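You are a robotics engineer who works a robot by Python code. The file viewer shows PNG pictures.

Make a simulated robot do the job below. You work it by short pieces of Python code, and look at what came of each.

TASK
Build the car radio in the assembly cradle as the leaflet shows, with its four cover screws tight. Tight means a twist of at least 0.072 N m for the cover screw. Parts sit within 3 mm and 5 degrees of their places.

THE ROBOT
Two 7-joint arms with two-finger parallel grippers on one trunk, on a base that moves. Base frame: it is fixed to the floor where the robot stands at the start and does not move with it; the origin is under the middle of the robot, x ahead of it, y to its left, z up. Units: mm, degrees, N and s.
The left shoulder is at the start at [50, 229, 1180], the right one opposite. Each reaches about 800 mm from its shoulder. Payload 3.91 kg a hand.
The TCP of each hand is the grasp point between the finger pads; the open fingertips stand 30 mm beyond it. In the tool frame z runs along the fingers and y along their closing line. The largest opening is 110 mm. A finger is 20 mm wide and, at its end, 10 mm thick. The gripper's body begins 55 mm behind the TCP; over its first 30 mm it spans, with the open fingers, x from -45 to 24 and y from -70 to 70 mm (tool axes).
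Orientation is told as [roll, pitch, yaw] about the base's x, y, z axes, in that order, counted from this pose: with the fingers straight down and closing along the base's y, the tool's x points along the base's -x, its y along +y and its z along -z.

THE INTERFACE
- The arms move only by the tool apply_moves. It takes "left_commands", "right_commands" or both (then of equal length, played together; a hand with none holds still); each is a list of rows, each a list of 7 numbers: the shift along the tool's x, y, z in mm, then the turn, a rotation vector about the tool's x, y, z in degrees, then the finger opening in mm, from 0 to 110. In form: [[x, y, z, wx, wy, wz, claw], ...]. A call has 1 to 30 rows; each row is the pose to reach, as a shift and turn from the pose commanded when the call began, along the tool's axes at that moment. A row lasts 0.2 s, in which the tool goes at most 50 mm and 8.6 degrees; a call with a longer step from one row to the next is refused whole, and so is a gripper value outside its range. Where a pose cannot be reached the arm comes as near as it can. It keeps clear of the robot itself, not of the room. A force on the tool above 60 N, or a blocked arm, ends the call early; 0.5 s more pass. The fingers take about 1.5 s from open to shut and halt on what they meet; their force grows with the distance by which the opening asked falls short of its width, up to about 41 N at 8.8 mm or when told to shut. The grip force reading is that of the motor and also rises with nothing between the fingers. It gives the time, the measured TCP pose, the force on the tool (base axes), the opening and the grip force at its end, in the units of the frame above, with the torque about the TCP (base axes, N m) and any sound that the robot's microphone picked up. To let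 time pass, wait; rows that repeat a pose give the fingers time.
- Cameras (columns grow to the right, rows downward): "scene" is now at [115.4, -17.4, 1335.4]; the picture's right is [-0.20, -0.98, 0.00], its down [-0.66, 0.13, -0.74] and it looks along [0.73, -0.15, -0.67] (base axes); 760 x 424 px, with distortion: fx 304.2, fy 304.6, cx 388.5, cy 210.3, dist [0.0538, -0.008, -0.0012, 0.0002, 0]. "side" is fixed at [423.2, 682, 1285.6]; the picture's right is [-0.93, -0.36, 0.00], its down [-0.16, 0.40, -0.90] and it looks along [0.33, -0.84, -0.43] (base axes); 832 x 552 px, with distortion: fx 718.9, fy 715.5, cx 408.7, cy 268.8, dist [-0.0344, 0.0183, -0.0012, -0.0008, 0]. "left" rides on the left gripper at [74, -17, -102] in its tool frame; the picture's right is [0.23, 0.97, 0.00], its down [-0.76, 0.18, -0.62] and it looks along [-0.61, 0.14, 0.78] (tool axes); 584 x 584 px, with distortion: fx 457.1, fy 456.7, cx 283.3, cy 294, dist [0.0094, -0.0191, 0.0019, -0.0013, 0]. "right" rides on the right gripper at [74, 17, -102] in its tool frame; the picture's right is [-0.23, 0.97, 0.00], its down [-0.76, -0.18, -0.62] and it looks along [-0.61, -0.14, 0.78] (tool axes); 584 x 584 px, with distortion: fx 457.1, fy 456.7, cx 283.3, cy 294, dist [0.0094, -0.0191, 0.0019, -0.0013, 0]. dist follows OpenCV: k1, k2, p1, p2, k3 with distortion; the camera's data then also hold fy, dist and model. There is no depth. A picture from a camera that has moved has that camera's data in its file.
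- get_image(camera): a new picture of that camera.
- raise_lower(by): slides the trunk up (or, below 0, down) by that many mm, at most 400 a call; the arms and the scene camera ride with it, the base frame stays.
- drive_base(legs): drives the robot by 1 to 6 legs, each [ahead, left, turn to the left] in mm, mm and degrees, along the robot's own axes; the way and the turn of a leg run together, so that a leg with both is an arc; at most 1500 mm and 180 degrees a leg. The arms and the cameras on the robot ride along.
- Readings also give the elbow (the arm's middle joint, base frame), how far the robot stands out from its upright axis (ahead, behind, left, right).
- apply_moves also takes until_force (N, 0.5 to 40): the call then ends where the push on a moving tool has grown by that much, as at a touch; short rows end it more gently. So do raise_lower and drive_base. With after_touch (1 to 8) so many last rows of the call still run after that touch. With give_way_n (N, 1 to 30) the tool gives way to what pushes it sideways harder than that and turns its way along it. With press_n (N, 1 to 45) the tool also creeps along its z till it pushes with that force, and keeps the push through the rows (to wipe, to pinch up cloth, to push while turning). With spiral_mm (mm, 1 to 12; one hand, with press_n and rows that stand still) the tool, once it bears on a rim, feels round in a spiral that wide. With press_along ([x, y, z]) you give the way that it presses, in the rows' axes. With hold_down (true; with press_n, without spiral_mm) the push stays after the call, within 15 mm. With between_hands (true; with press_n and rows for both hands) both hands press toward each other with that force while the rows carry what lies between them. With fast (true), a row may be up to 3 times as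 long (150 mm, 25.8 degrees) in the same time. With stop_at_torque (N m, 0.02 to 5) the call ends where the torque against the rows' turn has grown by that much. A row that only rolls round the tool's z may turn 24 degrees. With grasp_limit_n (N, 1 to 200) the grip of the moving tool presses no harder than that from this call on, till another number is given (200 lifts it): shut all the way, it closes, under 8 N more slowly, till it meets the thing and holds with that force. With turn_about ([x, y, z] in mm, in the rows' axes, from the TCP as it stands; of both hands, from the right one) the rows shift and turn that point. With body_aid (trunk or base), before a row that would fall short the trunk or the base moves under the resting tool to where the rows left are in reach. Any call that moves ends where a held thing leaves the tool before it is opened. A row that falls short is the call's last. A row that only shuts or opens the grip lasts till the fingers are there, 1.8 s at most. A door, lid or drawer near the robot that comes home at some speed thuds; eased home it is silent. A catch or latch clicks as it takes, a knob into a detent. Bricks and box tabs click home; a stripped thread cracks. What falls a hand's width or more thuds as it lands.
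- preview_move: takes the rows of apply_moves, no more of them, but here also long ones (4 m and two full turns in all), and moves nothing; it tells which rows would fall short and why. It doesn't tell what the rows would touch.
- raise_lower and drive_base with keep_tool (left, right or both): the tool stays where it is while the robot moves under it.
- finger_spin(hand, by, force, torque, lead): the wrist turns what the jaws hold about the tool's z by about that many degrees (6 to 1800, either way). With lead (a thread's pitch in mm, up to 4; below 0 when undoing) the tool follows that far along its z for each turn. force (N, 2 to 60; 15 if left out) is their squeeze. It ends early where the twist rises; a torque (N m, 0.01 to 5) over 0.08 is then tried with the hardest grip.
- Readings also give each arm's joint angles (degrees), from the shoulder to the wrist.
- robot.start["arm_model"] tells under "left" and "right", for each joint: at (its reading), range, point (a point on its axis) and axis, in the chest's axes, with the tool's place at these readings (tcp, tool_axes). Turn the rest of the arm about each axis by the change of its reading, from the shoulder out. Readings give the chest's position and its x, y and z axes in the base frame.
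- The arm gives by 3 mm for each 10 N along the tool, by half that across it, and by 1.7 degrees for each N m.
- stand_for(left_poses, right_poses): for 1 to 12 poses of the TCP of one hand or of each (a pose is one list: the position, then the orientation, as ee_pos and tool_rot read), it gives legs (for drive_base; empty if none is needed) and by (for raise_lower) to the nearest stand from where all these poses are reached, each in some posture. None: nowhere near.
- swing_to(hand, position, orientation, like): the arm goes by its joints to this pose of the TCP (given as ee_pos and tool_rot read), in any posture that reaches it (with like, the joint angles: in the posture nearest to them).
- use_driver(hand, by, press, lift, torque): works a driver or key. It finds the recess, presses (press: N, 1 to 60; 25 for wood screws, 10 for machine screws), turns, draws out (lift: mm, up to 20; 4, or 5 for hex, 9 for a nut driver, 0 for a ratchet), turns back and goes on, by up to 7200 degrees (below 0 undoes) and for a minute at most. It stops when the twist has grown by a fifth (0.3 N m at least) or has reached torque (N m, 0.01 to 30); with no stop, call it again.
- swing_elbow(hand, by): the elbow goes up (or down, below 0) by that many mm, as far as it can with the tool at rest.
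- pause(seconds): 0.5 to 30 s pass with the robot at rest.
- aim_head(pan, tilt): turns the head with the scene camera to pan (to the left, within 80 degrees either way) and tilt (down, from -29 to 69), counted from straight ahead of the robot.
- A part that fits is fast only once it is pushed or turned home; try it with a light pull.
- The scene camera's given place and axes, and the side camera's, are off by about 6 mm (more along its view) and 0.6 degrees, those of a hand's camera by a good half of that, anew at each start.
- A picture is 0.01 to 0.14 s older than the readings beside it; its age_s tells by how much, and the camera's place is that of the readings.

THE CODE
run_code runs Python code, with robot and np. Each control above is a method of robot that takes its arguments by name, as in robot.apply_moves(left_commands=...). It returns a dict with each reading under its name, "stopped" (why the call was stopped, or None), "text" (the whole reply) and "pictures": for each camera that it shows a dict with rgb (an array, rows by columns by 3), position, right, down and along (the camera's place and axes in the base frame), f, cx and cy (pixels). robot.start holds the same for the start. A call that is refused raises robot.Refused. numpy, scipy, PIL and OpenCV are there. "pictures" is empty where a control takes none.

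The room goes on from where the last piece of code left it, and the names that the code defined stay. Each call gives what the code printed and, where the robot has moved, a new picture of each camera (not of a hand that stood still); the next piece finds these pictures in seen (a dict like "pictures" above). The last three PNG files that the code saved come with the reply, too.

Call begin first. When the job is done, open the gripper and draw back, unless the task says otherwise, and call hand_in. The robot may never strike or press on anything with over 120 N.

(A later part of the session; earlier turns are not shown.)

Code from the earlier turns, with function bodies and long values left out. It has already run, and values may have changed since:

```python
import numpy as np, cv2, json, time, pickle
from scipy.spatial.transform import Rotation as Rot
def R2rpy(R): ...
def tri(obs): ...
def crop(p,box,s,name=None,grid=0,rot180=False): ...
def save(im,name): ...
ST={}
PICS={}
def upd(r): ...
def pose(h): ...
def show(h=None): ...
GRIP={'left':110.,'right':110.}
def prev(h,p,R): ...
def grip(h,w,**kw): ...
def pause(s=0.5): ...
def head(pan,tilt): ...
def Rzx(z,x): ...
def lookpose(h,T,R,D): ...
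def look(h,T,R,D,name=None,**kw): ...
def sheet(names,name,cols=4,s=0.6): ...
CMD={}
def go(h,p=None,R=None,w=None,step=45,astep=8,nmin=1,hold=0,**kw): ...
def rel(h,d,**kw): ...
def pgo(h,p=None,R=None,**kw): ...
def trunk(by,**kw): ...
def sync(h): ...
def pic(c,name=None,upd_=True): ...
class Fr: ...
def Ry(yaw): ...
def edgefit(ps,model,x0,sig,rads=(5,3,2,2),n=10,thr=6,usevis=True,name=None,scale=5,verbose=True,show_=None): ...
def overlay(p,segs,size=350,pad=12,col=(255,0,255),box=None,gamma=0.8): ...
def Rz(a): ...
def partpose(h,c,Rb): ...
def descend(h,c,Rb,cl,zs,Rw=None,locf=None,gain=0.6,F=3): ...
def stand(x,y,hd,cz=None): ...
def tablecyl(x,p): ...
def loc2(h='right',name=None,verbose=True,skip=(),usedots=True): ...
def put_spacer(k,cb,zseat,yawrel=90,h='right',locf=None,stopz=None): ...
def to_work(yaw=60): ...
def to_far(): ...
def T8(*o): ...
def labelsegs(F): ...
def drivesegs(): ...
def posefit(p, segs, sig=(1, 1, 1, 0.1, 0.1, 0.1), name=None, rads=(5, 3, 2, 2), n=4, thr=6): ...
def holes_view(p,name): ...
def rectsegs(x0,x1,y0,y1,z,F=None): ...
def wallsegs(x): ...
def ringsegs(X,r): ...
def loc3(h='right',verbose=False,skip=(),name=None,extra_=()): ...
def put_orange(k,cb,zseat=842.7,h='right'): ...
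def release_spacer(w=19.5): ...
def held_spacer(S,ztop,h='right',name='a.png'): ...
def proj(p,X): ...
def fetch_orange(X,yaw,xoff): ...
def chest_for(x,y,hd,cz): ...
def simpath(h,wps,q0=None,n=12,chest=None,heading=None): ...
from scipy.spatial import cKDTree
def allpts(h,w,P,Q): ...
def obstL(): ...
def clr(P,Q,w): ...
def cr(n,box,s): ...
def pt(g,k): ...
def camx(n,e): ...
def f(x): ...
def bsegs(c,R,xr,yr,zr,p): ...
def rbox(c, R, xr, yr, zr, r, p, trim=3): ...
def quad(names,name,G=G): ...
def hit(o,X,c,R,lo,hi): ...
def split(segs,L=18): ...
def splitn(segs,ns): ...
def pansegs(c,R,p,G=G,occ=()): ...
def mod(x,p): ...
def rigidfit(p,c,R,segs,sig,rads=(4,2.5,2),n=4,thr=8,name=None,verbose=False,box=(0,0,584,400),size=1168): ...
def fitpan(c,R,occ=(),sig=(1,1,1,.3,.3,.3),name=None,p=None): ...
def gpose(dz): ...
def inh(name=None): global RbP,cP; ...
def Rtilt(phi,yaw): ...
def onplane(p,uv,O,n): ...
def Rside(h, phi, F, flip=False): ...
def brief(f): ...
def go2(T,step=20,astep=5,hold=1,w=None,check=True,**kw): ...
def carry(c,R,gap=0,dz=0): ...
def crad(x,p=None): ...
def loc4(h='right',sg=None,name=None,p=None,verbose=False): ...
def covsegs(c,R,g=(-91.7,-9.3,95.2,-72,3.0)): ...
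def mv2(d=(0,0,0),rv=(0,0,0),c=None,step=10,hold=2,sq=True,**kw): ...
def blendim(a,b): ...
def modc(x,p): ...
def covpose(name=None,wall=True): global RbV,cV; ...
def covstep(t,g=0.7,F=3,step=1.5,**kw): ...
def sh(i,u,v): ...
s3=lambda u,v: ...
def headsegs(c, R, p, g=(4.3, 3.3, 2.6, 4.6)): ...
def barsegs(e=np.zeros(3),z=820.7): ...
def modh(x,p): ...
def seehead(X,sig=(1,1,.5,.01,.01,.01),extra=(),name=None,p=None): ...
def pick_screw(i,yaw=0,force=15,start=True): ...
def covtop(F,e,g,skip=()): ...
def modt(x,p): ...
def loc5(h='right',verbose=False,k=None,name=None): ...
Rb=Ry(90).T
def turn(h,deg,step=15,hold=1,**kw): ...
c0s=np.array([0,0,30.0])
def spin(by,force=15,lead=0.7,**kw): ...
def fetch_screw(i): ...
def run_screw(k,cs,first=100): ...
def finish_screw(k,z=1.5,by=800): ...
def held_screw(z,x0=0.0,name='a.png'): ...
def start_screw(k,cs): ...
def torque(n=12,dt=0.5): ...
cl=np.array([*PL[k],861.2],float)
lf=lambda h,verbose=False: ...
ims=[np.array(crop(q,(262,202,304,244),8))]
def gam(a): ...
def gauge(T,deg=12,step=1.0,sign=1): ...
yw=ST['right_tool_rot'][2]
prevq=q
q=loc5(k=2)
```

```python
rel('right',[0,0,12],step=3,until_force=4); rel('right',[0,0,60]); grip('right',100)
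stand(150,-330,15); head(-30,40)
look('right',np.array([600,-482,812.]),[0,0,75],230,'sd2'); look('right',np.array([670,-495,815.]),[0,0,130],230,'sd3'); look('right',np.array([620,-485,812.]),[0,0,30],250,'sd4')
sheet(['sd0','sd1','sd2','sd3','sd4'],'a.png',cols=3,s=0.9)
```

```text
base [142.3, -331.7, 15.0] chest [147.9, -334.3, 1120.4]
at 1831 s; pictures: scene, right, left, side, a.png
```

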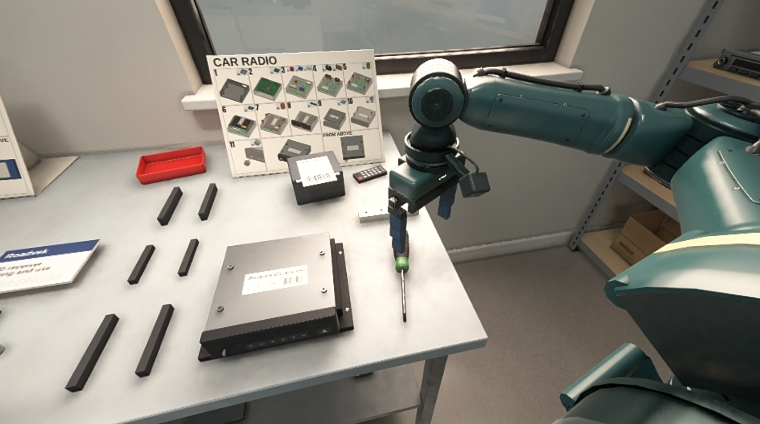

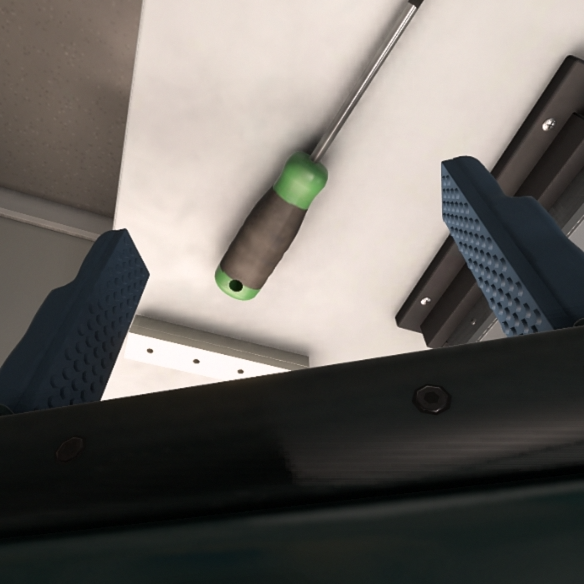

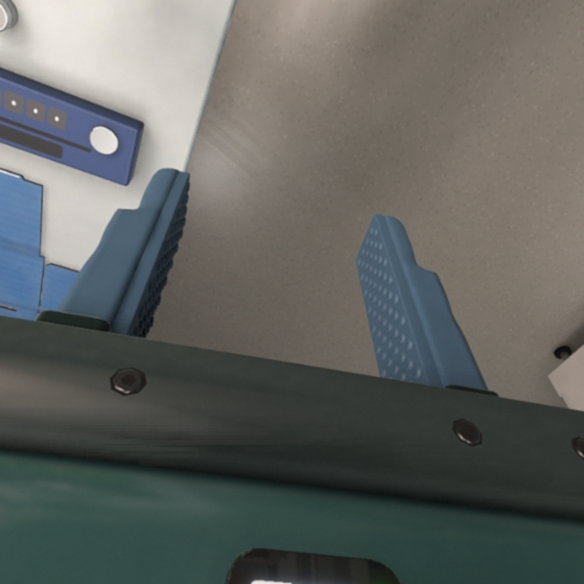

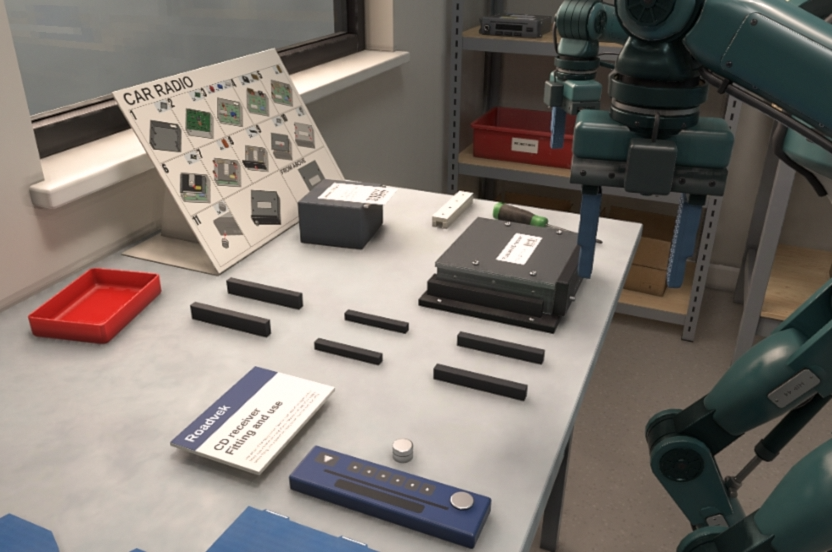

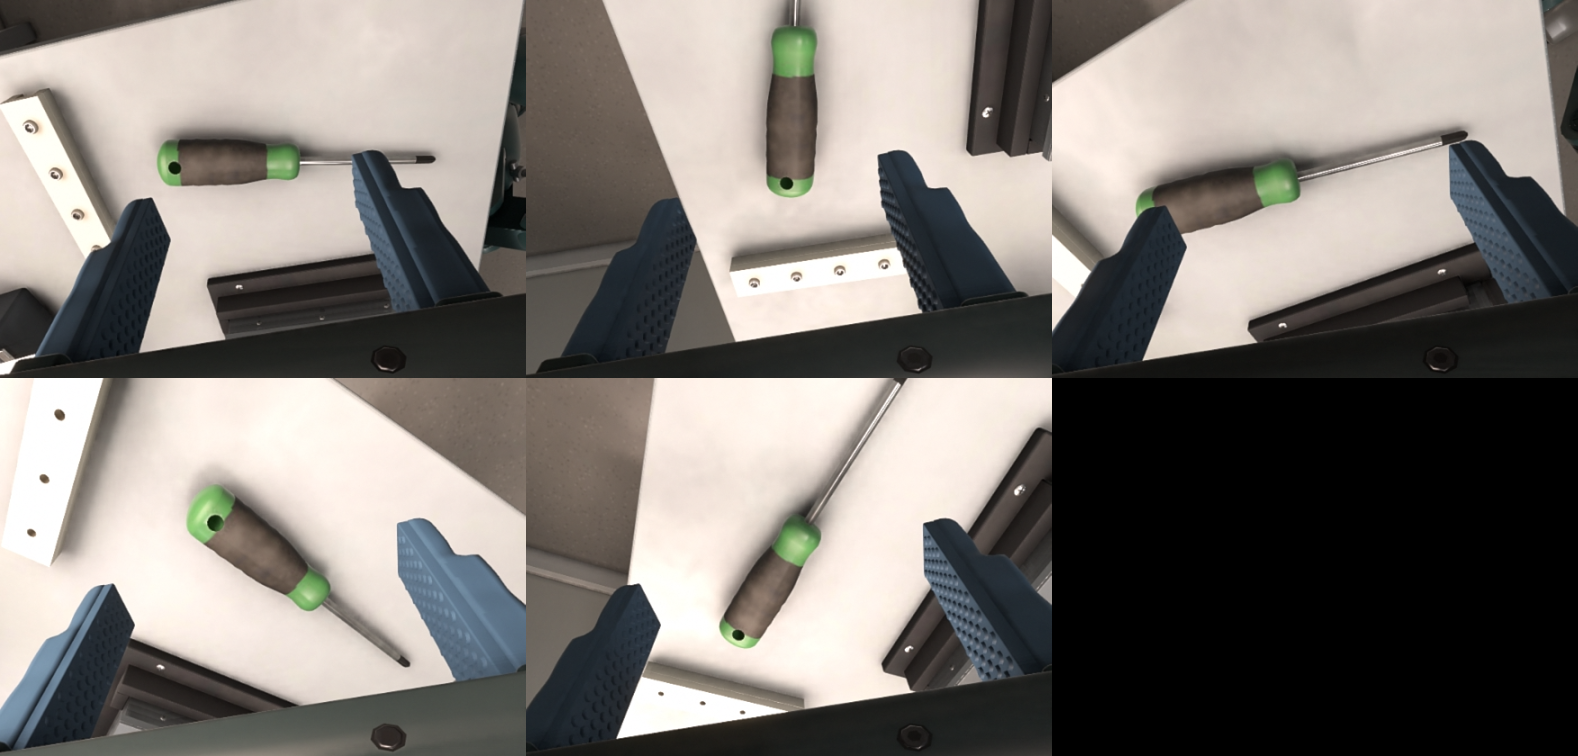

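```python
def sh(i,u,v): return (PICS['sd%d'%i],np.array([(u-526*(i%3))/0.9,(v-378*(i//3))/0.9]))
F={'tip':[sh(0,436,159.5),sh(2,1468,133.5),sh(3,410,665.5)],'black':[sh(0,417,159.5),sh(2,1442,139),sh(3,399,657)],
   'hole':[sh(0,175,168),sh(1,786.5,183.5),sh(3,215,522),sh(4,738.5,634.5)],'root':[sh(0,299,161),sh(2,1298,178),sh(3,322,598)]}
XX={}
for k,o in F.items(): X,e=tri(o); XX[k]=X; print(k,X.round(1),e)
d=XX['root']-XX['tip']; yawD=np.degrees(np.arctan2(d[1],d[0])); SD=Fr(XX['tip'][:2],yawD); print(yawD,[SD.l(XX[k]).round(1) for k in XX])
V=[np.rot90(np.array(SD.view(PICS[n],815.5,(-10,225),(-28,28),6,grid=0)),-1) for n in('sd0','sd1','sd3','sd4')]
V=[np.ascontiguousarray(v) for v in V]
for v in V:
    for x in range(0,221,10):
        cv2.line(v,((x+10)*6,0),((x+10)*6,10),(255,255,0),1); cv2.putText(v,str(x),((x+10)*6-10,24),0,.4,(0,0,255),1)
        for y in range(-20,21,5): cv2.circle(v,((x+10)*6,(28-y)*6),1,(255,0,255),-1)
save(np.vstack(V),'a.png')
```

```text
tip [ 511.9 -448.   808.2] [0.6, 1.9, 1.9]
black [ 526.1 -452.   809.5] [0.7, 1.1, 1.5]
hole [ 695.1 -495.   832.1] [0.6, 1.4, 2.7, 2.0]
root [ 610.3 -473.2  816.8] [1.2, 2.6, 2.1]
-14.349198015133663 [array([  0. ,   0. , 808.2]), array([ 14.8,  -0.3, 809.5]), array([189.2,  -0.1, 832.1]), array([101.6,   0. , 816.8])]
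at 1831 s; pictures: a.png
```

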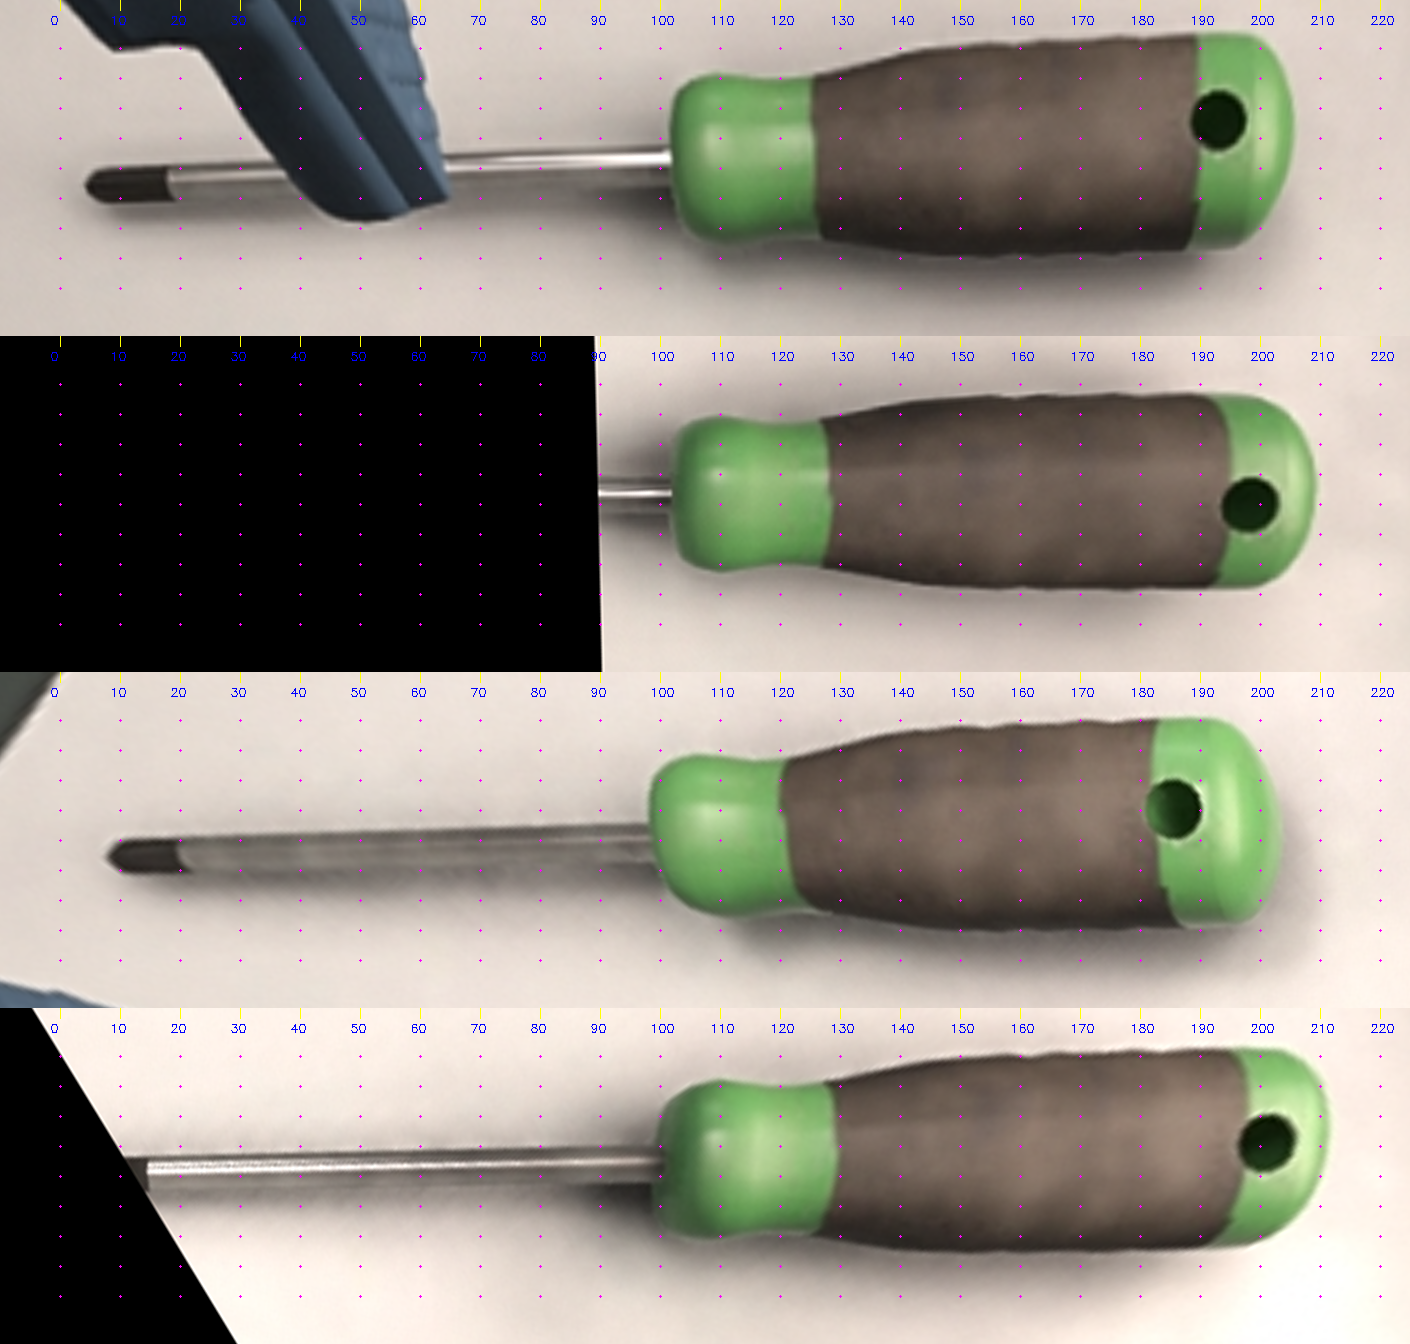

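```python
PROF=[(5,2.75),(20,2.75),(40,2.75),(60,2.75),(80,2.75),(99,2.75),None,(108,12.6),(116,12.2),(124,12.3),(132,13.8),(141,15.2),(152,15.8),(170,15.8),(190,15.8)]
def drvsegs(tip,ax,p,smax=300,k=1.0):
    o=np.array(p['position']); out=[]; ax=ax/np.linalg.norm(ax)
    for a,b in zip(PROF[:-1],PROF[1:]):
        if a is None or b is None or b[0]>smax: continue
        for sg in(-1,1):
            E=[]
            for s,r in(a,b):
                c=tip+ax*s; v=o-c; v=v-ax*(v@ax); L=np.linalg.norm(v); u=v/L; w=np.cross(ax,u); r=r*(k if r>5 else 1)
                E.append(c+r*(u*r/L+sg*w*np.sqrt(1-(r/L)**2)))
            out.append((E[0],E[1],True))
    return out
def axis(yaw,pit): return np.array([np.cos(np.radians(pit))*np.cos(np.radians(yaw)),np.cos(np.radians(pit))*np.sin(np.radians(yaw)),np.sin(np.radians(pit))])
ps=[PICS['sd%d'%i] for i in range(5)]
xd=edgefit(ps,lambda x,p:drvsegs(SD.w([0,x[0],x[1]]),axis(x[2],x[3]),p,k=x[4]),[0,807.8,yawD,3.8,1],[1,1.5,.5,1,.03],rads=(5,3,2),n=3,thr=10)
TIP0=SD.w([0,xd[0],xd[1]]); AX0=axis(xd[2],xd[3]); print(TIP0,AX0,TIP0+120*AX0,TIP0+180*AX0)
save(np.vstack([np.array(overlay(p,drvsegs(TIP0,AX0,p,k=xd[4]),size=1168,box=(0,50,584,330))) for p in ps[2:4]]),'a.png')
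pgo('right',[600,-560,1040],Ry(30),w=70)
stand(150,-360,-12,1160); head(-8,40); show('left'); show('right')
QL=Rzx(np.array([0,0,-1.])-AX0*(AX0@[0,0,-1.]),-AX0); PLp=TIP0+120*AX0-QL[:,2]*17.5
print(R2rpy(QL),PLp,prev('left',PLp+[0,0,90],QL),simpath('left',[pose('left'),(PLp+[0,0,120],QL),(PLp,QL)]))
```

```text
fit [ -1.22 810.53 -13.11   2.45   1.  ] n 275 med px 0.76
[ 511.58 -449.22  810.53] [ 0.97 -0.23  0.04] [ 628.34 -476.42  815.66] [ 686.72 -490.02  818.22]
base [148.2, -357.9, -11.8] chest [149.7, -359.4, 1161.1]
left pos [617.3, -82.3, 1091.9] rot [0.0, 0.0, 70.0] F [-0.8, -0.6, -0.3] T [0.01, 0.02, -0.01] w 59.6 gf 0.0 q [91.6, 71.5, -69.4, 106.8, -82.8, 110.9, -61.6]
right pos [452.7, -763.0, 1081.2] rot [0.0, -0.2, 3.6] F [1.2, 0.1, -0.3] T [0.0, -0.01, 0.02] w 69.7 gf 0.1 q [89.2, 72.1, -67.8, 115.0, 99.2, -109.4, 29.1]
[  0.    -2.45 -13.11] [ 627.61 -476.25  833.14] every row is in reach (array([  73.,    7.,  -91.,   72., -108.,   81., -115.]), np.float64(0.0), 6, array([ 539., -188., 1070.]))
at 1838 s; pictures: scene, right, left, side, a.png
```

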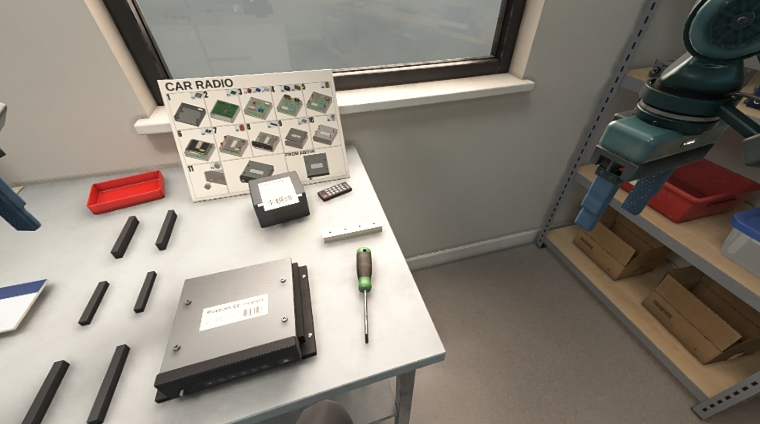

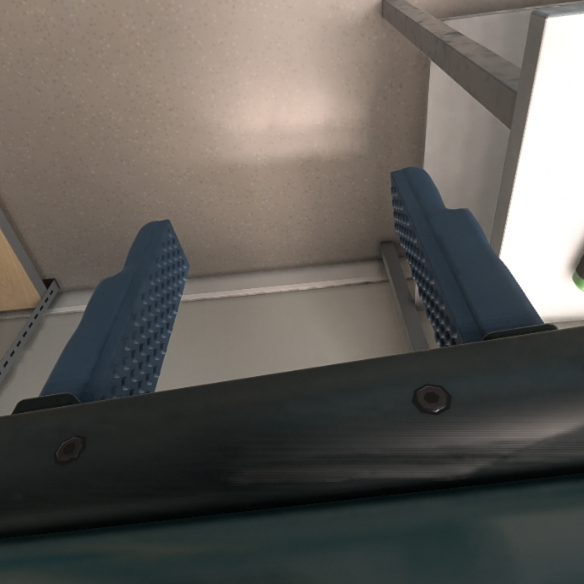

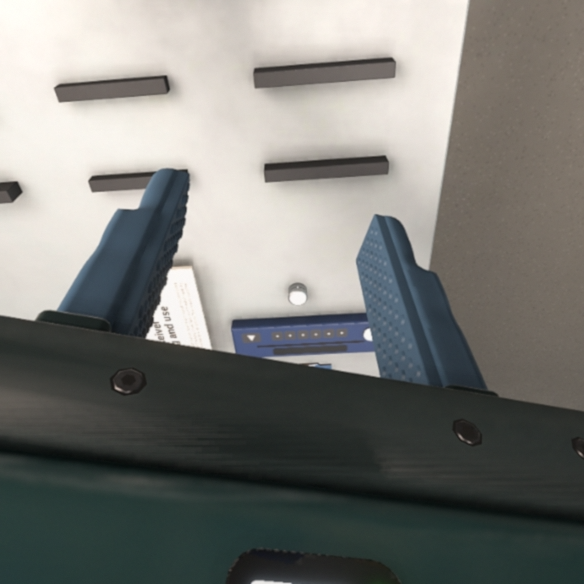

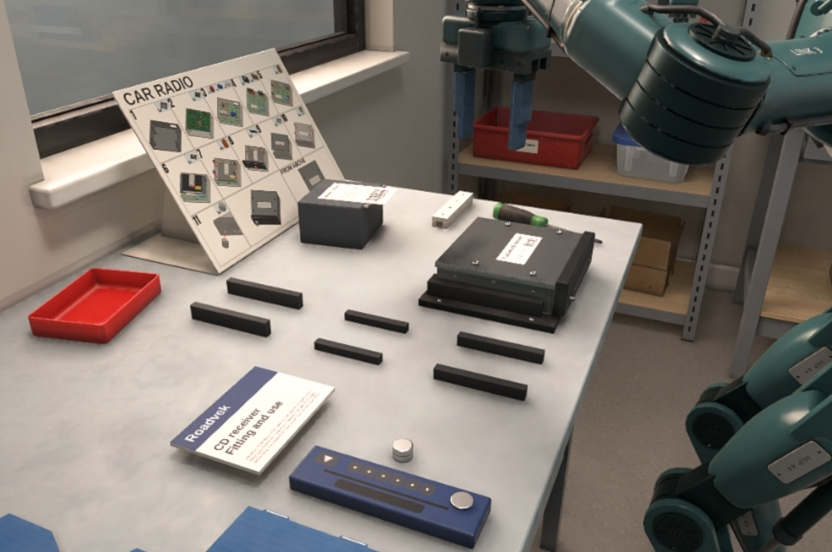

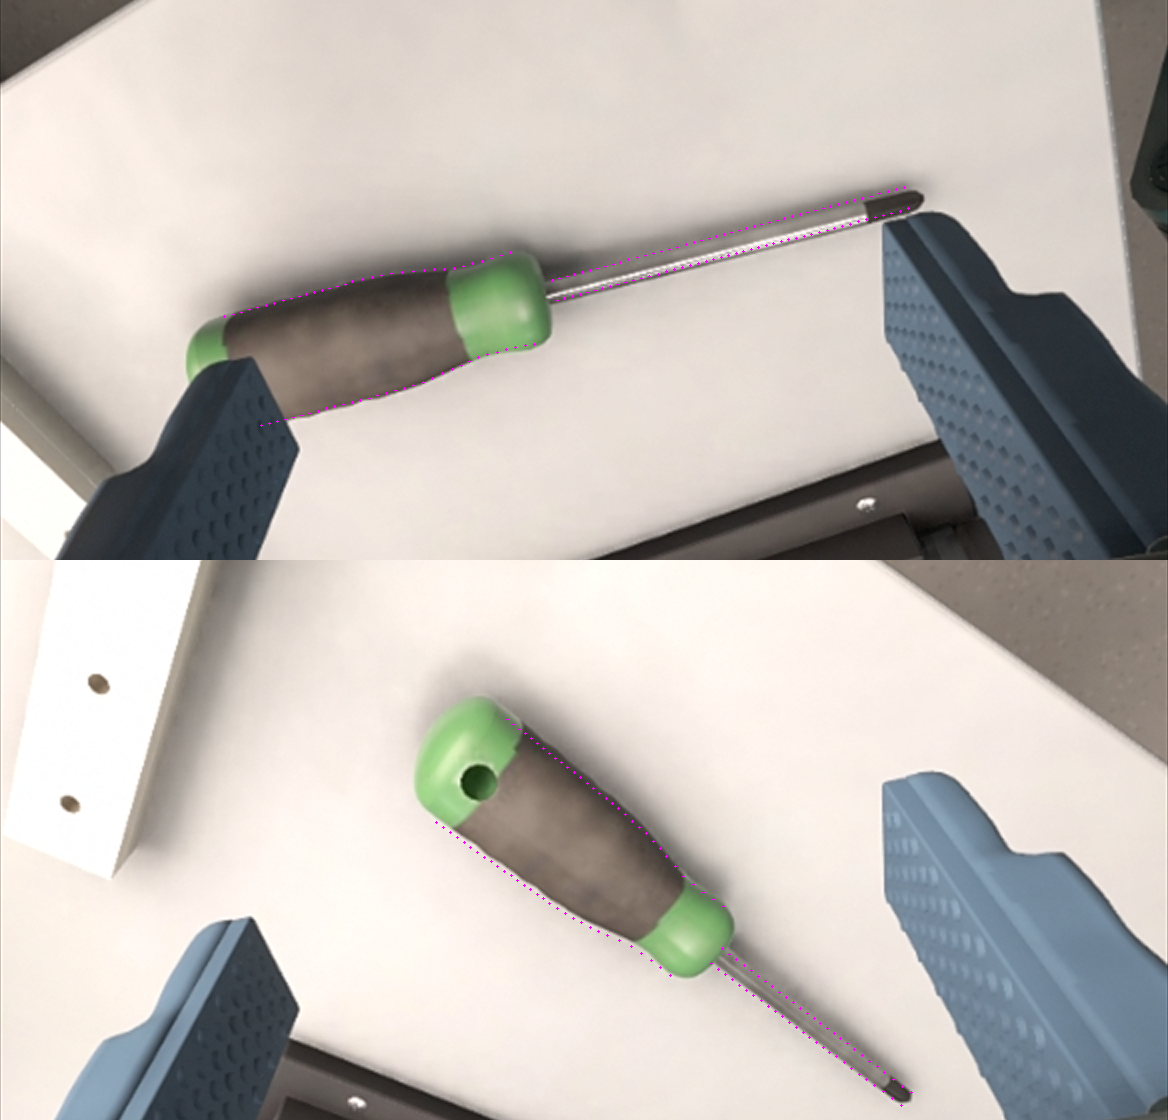

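```python
TIP0=np.array([511.9,-448.2,808.3]); AX0=np.array([686.7,-490.0,818.3])-TIP0; AX0/=np.linalg.norm(AX0)
QL=Rzx(np.array([0,0,-1.])-AX0*(AX0@[0,0,-1.]),-AX0); PLp=TIP0+118*AX0-QL[:,2]*18.5; print(R2rpy(QL),PLp)
pgo('left',PLp+[0,60,150],QL,w=55); pgo('left',PLp+[0,0,60],QL,step=25,hold=1)
r=go('left',PLp,QL,step=5,hold=1,until_force=4); show('left')
p=pic('left'); save(overlay(p,drvsegs(TIP0,AX0,p),size=1168,box=(0,0,584,400)),'a.png')
```

```text
[  0.    -3.18 -13.45] [ 625.49 -475.36  833.33]
left pos [625.9, -475.4, 833.2] rot [-0.1, -3.5, -13.5] F [0.6, 0.4, -0.3] T [0.0, 0.02, 0.02] w 54.6 gf 0.0 q [72.4, 7.2, -90.8, 73.2, -109.1, 80.9, -114.0]
at 1845 s; pictures: scene, left, side, a.png
```

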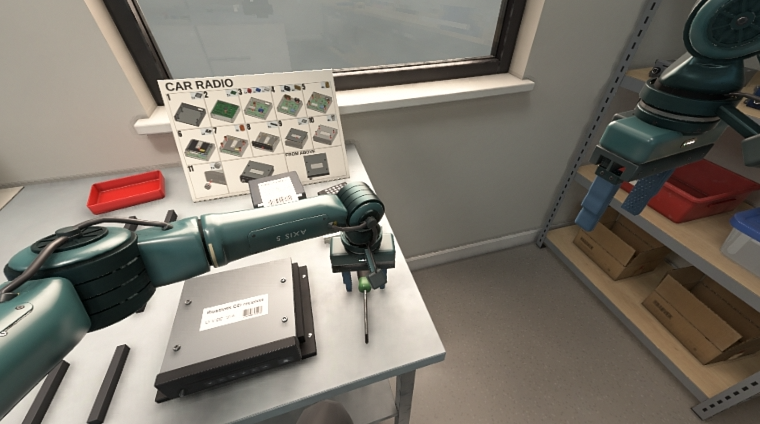

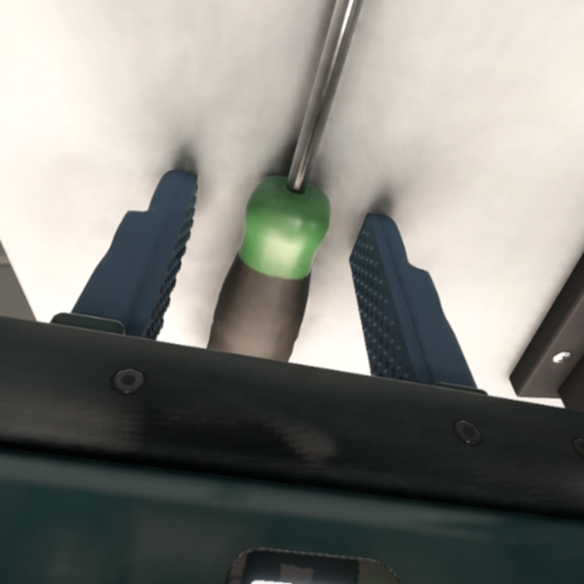

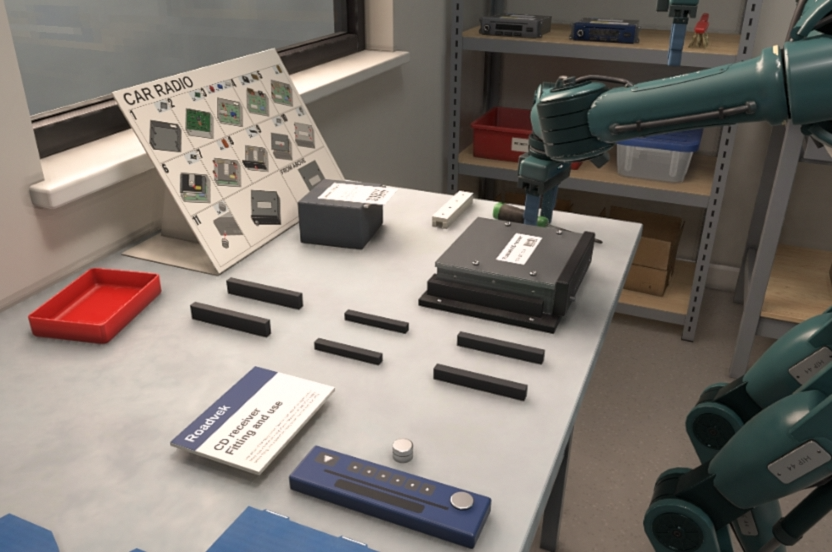

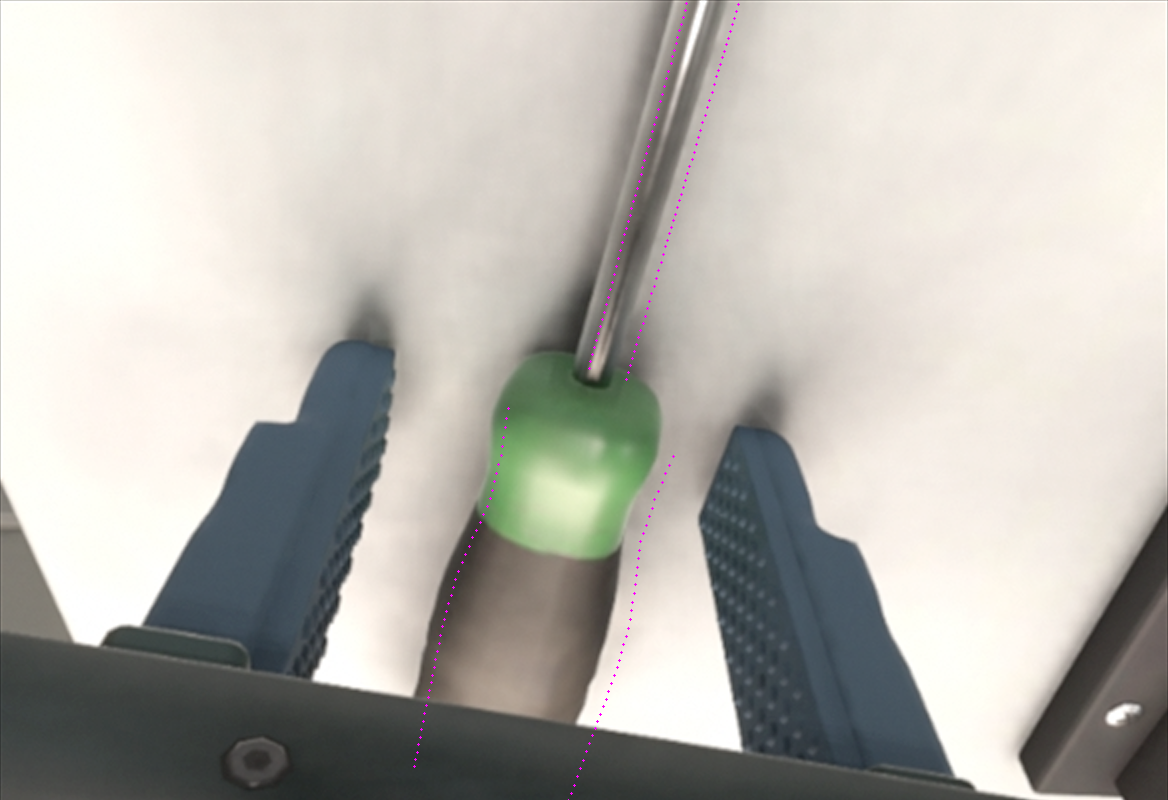

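```python
grip('left',0,grasp_limit_n=32); pause(.5); show('left'); a=pic('left','dl0')
rel('left',[0,0,15],step=3); rel('left',[0,0,170],step=25); pause(.5); b=pic('left','dl1'); save(blendim(a,b),'a.png'); show('left')
def Lup(psi): return Rzx(Rz(psi)@[1,0,0],[0,0,-1])
for psi in(-25,-45,-65):
    for c in([620,-420,1000],[660,-440,1000]):
        Q=Lup(psi); P=np.array(c,float)-Q[:,2]*18.5; print(psi,c,simpath('left',[pose('left'),(P,Q)]),prev('left',P,Q))
```

```text
left pos [626.0, -475.5, 833.3] rot [-0.1, -3.2, -13.5] F [-0.5, -1.0, 0.3] T [0.01, 0.0, 0.02] w 26.5 gf 29.8 q [72.4, 7.1, -90.7, 72.9, -108.9, 81.0, -114.2]
left pos [625.9, -474.3, 1018.6] rot [0.1, -3.1, -13.3] F [0.3, 0.2, -2.1] T [0.01, 0.0, 0.0] w 26.5 gf 30.4 q [89.3, 8.5, -80.4, 79.0, -95.5, 98.0, -111.9]
-25 [620, -420, 1000] (array([ 117.,   -8., -143.,  126., -160.,  100.,  -26.]), np.float64(32.0), 4, array([ 508., -254., 1286.])) left hand would fall short: row 10, 11 (row 10: joint 3, 5 at its end (1 is at the shoulder); short by 5.0 mm and 4.0 degrees; another posture of the arm reaches the last pose; with body_aid the robot looks for a place from which the rows are in reach)
-25 [660, -440, 1000] (array([ 117.,   -7., -143.,  118., -160.,   92.,  -29.]), np.float64(35.2), 4, array([ 511., -249., 1286.])) left hand would fall short: row 10, 11 (row 10: joint 3, 5 at its end (1 is at the shoulder); short by 4.0 mm and 6.0 degrees; another posture of the arm reaches the last pose; with body_aid the robot looks for a place from which the rows are in reach)
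-45 [620, -420, 1000] (array([   9.,   26.,  -30.,  127., -160.,   29., -168.]), np.float64(22.2), 4, array([330., -32., 885.])) left hand would fall short: row 9, 10, 11, 12 (row 9: joint 5 at its end (1 is at the shoulder); short by 5.0 mm and 7.0 degrees; another posture of the arm reaches the last pose; with body_aid the robot looks for a place from which the rows are in reach)
-45 [660, -440, 1000] (array([  16.,   23.,  -32.,  118., -160.,   28., -168.]), np.float64(19.8), 4, array([362., -56., 888.])) left hand would fall short: row 9, 10, 11, 12 (row 9: joint 5 at its end (1 is at the shoulder); short by 4.0 mm and 5.0 degrees; another posture of the arm reaches the last pose; with body_aid the robot looks for a place from which the rows are in reach)
-65 [620, -420, 1000] (array([  31.,   48.,  -53.,  120., -160.,    8., -148.]), np.float64(0.0), 4, array([411.,  43., 978.])) every row is in reach
-65 [660, -440, 1000] (array([  41.,   44.,  -60.,  111., -160.,    5., -144.]), np.float64(0.0), 4, array([444.,  21., 990.])) every row is in reach
at 1851 s; pictures: scene, left, side, a.png
```

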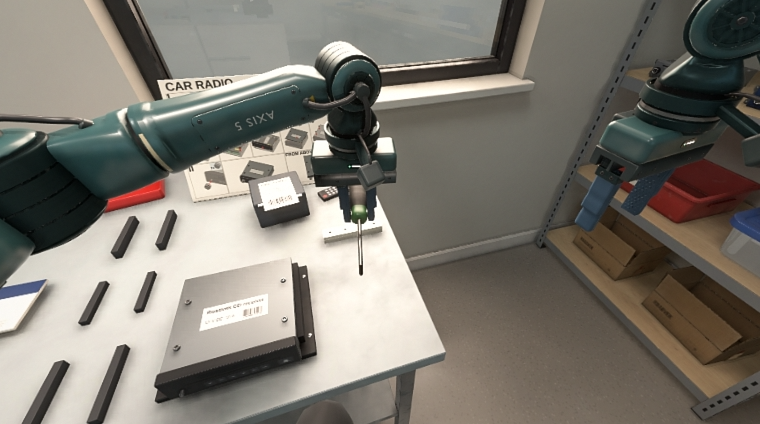

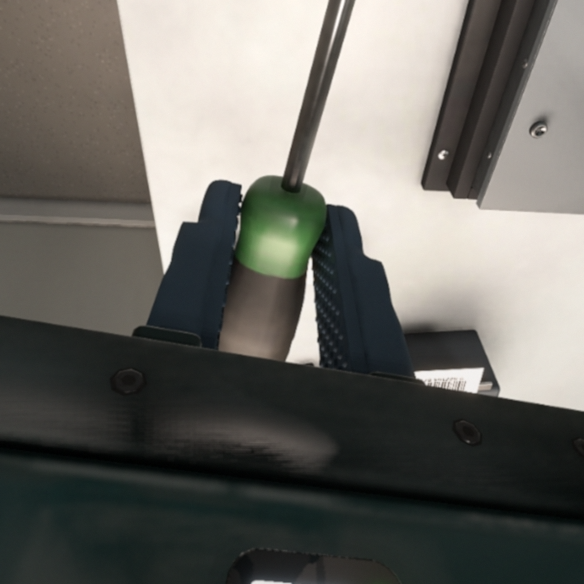

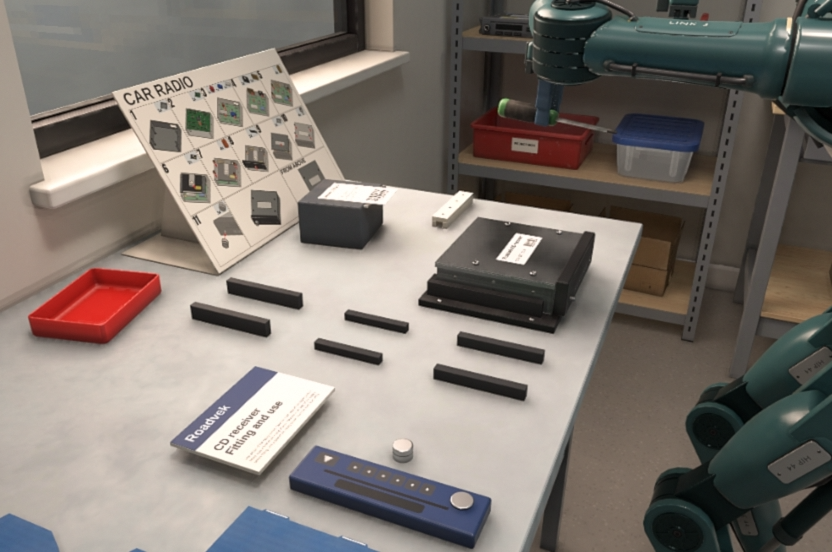

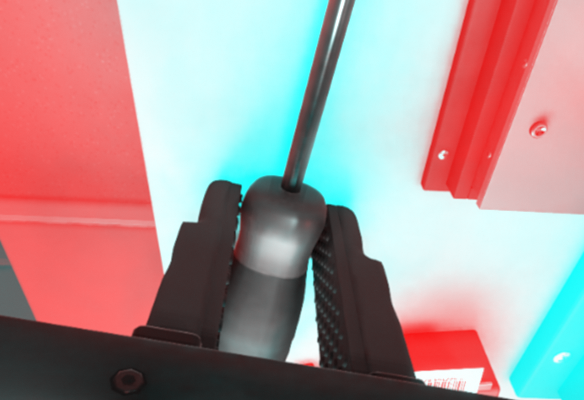

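```python
for psi in(-75,-90,-105):
    for c in([640,-440,1010],[700,-430,1010],[680,-360,1030]):
        Q=Lup(psi); P=np.array(c,float)-Q[:,2]*18.5; print(psi,c,simpath('left',[pose('left'),(P,Q)]),prev('left',P,Q)[:90])
```

```text
-75 [640, -440, 1010] (array([  57.,   50.,  -78.,  110., -153.,   -7., -141.]), np.float64(0.0), 11, array([ 470.,   36., 1047.])) every row is in reach
-75 [700, -430, 1010] (array([  76.,   47.,  -98.,   97., -136.,  -20., -148.]), np.float64(0.0), 22, array([ 502.,   19., 1102.])) every row is in reach
-75 [680, -360, 1030] (array([  88.,   59., -112.,  105., -133.,  -27., -148.]), np.float64(0.0), 18, array([ 470.,   69., 1148.])) every row is in reach
-90 [640, -440, 1010] (array([  96.,   41., -127.,   98., -127.,  -40., -149.]), np.float64(0.1), 4, array([ 524.,   -8., 1175.])) every row is in reach
-90 [700, -430, 1010] (array([  96.,   36., -130.,   83., -131.,  -49., -139.]), np.float64(0.0), 4, array([ 535.,  -34., 1178.])) every row is in reach
-90 [680, -360, 1030] (array([ 106.,   45., -140.,   92., -132.,  -54., -140.]), np.float64(4.3), 4, array([ 507.,   15., 1211.])) every row is in reach
-105 [640, -440, 1010] (array([ 100.,   31., -137.,   83., -136.,  -60., -137.]), np.float64(17.4), 4, array([ 542.,  -57., 1195.])) left hand would fall short: row 10, 11, 12, 13, 14, 15 (row 10: joint 7 at its end (1 is a
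-105 [700, -430, 1010] (array([  96.,   26., -136.,   65., -138.,  -70., -128.]), np.float64(30.4), 4, array([ 550.,  -84., 1176.])) left hand would fall short: row 9, 10, 11, 12, 13, 14, 15 (row 9: joint 7 at its end (1 is
-105 [680, -360, 1030] (array([ 100.,   39., -135.,   76., -146.,  -70., -126.]), np.float64(35.1), 4, array([ 526.,  -14., 1192.])) left hand would fall short: row 9, 10, 11, 12, 13, 14, 15 (row 9: joint 7 at its end (1 is
at 1851 s; pictures: scene, side
```

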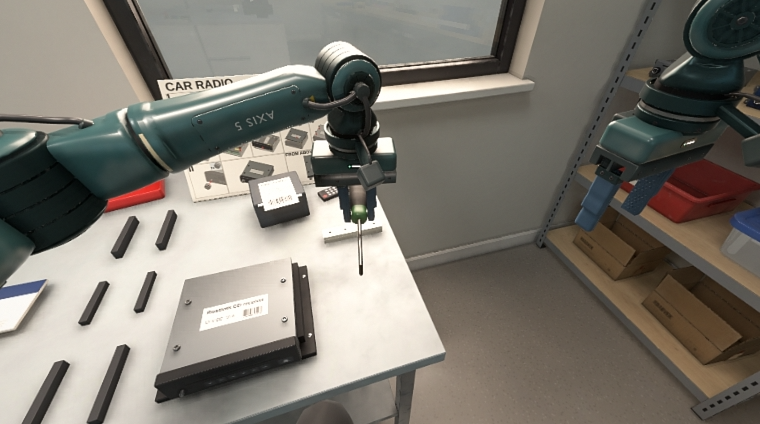

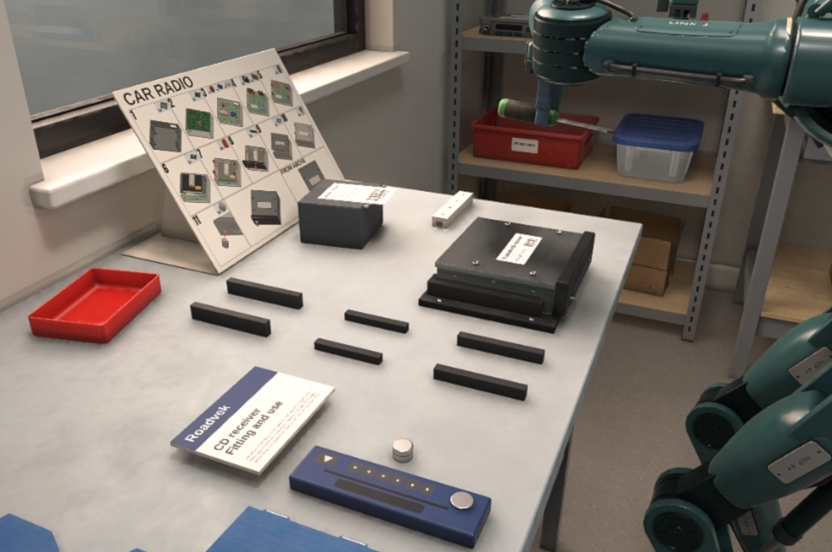

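```python
trunk(50)
HO=np.array([690,-435,1020.]); QH=Lup(-75); PH=HO-QH[:,2]*18.5
print(simpath('left',[pose('left'),(PH,QH)])); pgo('left',PH,QH,step=25,astep=6,hold=2); show('left'); print(ST['left_elbow'])
for P,R in((HO+Rz(-75)@[40,0,140],Ry(105)),(HO+[0,0,64],Ry(105))): print(prev('right',P,R),simpath('right',[pose('right'),(P,R)]))
```

```text
(array([  65.,   46.,  -90.,   95., -145.,  -20., -146.]), np.float64(0.0), 19, array([ 493.,   15., 1111.]))
left pos [685.4, -416.6, 1019.2] rot [-138.4, -89.6, 63.6] F [-0.6, 0.6, -0.8] T [0.01, 0.01, 0.02] w 26.5 gf 30.7 q [66.2, 45.3, -92.3, 94.3, -140.9, -20.7, -149.3]
[495.8, 15.0, 1114.3]
every row is in reach (array([ 100.,   -2.,  -77.,   45.,   88., -106.,  -69.]), np.float64(0.0), 5, array([ 455., -626., 1268.]))
every row is in reach (array([ 93.,  -3., -80.,  52.,  86., -99., -62.]), np.float64(0.0), 6, array([ 460., -623., 1227.]))
at 1856 s; pictures: scene, right, left, side
```

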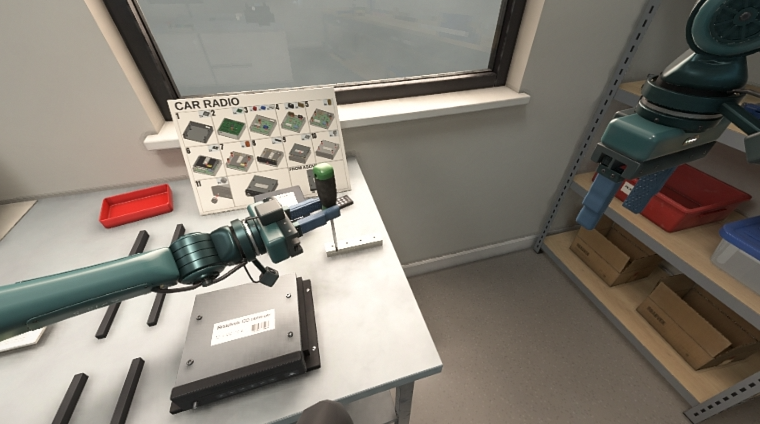

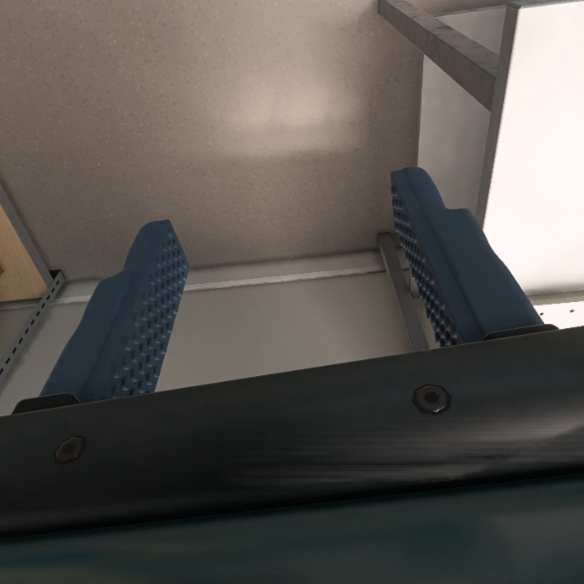

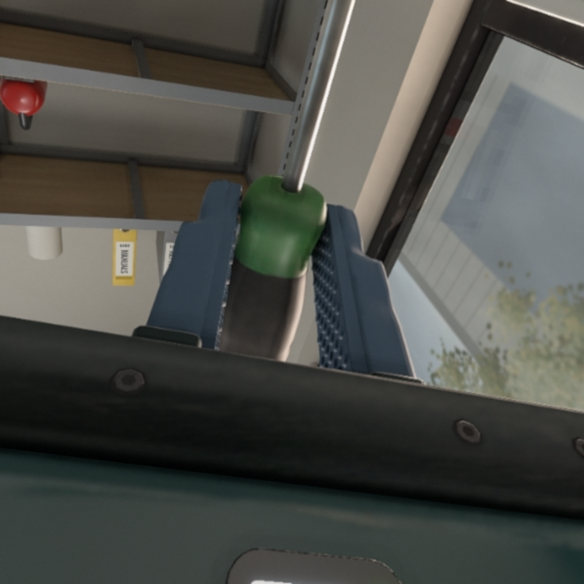

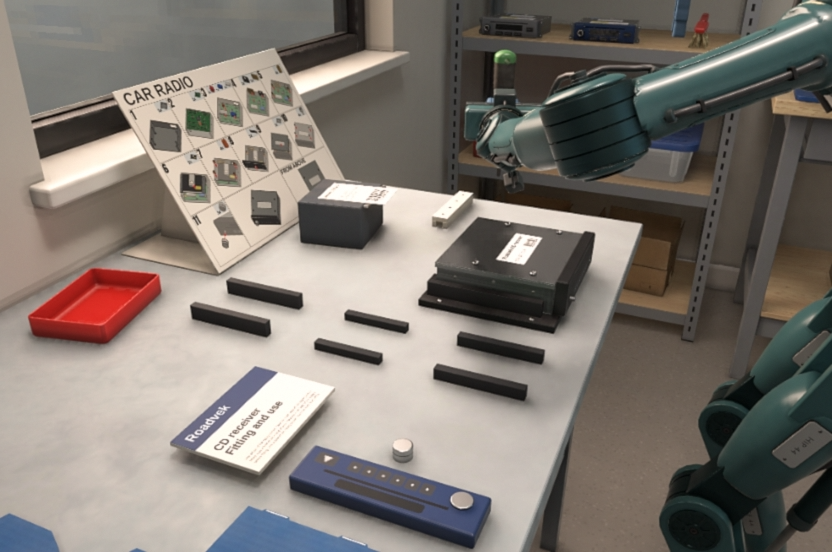

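```python
P,Q=pose('left'); D=np.vstack([HO+np.c_[r*np.cos(a),r*np.sin(a),z] for z,r in[(z,17 if z>-18 else 3) for z in np.arange(-118,88,4.)] for a in np.linspace(0,6.28,9)])
OB=cKDTree(np.vstack([allpts('left',27,P,Q),D]))
def Rt2(yaw,phi): return Ry(yaw)@Rot.from_rotvec([0,-phi,0],degrees=True).as_matrix()
views={}
for k,yaw in(('hd1',25),('hd0',105)):
    R=Rt2(yaw,28); P,R=lookpose('right',HO+[0,0,-15],R,250); views[k]=(P,R); print(k,P.round(),R[:,2].round(2),clr(P,R,100),prev('right',P,R),simpath('right',[pose('right'),(P,R)]))
```

```text
hd1 [ 598. -470. 1120.] [ 0.43  0.2  -0.88] 60.8 every row is in reach (array([ 89.,  28., -74., 110.,  75., -85.,  44.]), np.float64(0.0), 8, array([ 403., -775., 1211.]))
hd0 [ 709. -532. 1120.] [-0.12  0.45 -0.88] 69.8 every row is in reach (array([  90.,    9.,  -68.,   40.,  101., -102.,  -81.]), np.float64(0.0), 8, array([ 448., -687., 1218.]))
at 1856 s; pictures: scene, side
```

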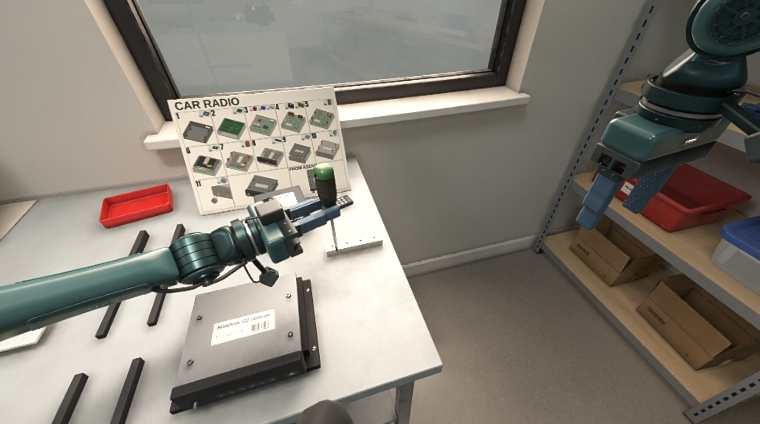

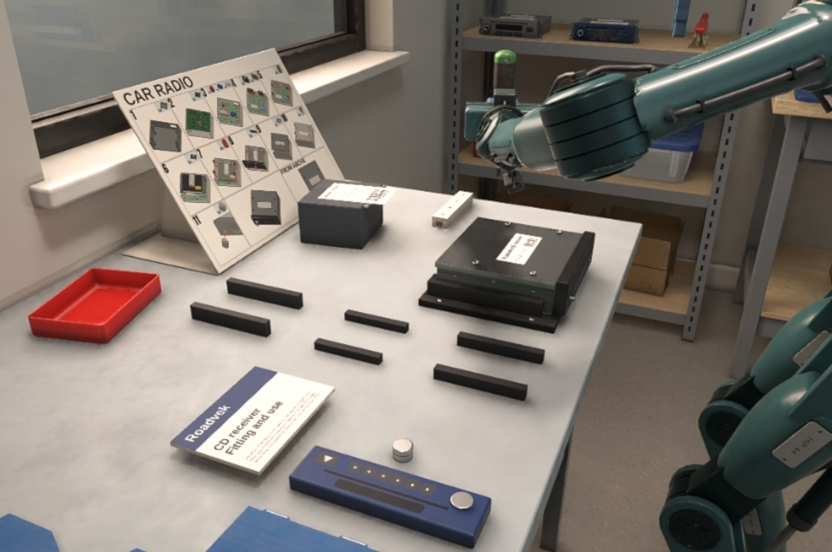

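```python
ims=[]
for k in('hd1','hd0'):
    pgo('right',*views[k],w=100,step=25,hold=2); pause(.5); p=pic('right',k); ims.append(np.array(overlay(p,drvsegs(HO-[0,0,118],np.array([0,0,1.]),p),size=600,box=(185,0,385,390))))
save(np.hstack(ims),'a.png'); show('left')
```

```text
left pos [685.5, -416.5, 1019.3] rot [-128.7, -89.7, 53.9] F [-0.3, -0.4, -0.4] T [0.0, 0.02, 0.0] w 26.5 gf 31.0 q [65.5, 45.0, -92.3, 93.7, -141.0, -21.2, -149.7]
at 1863 s; pictures: scene, right, left, side, a.png
```

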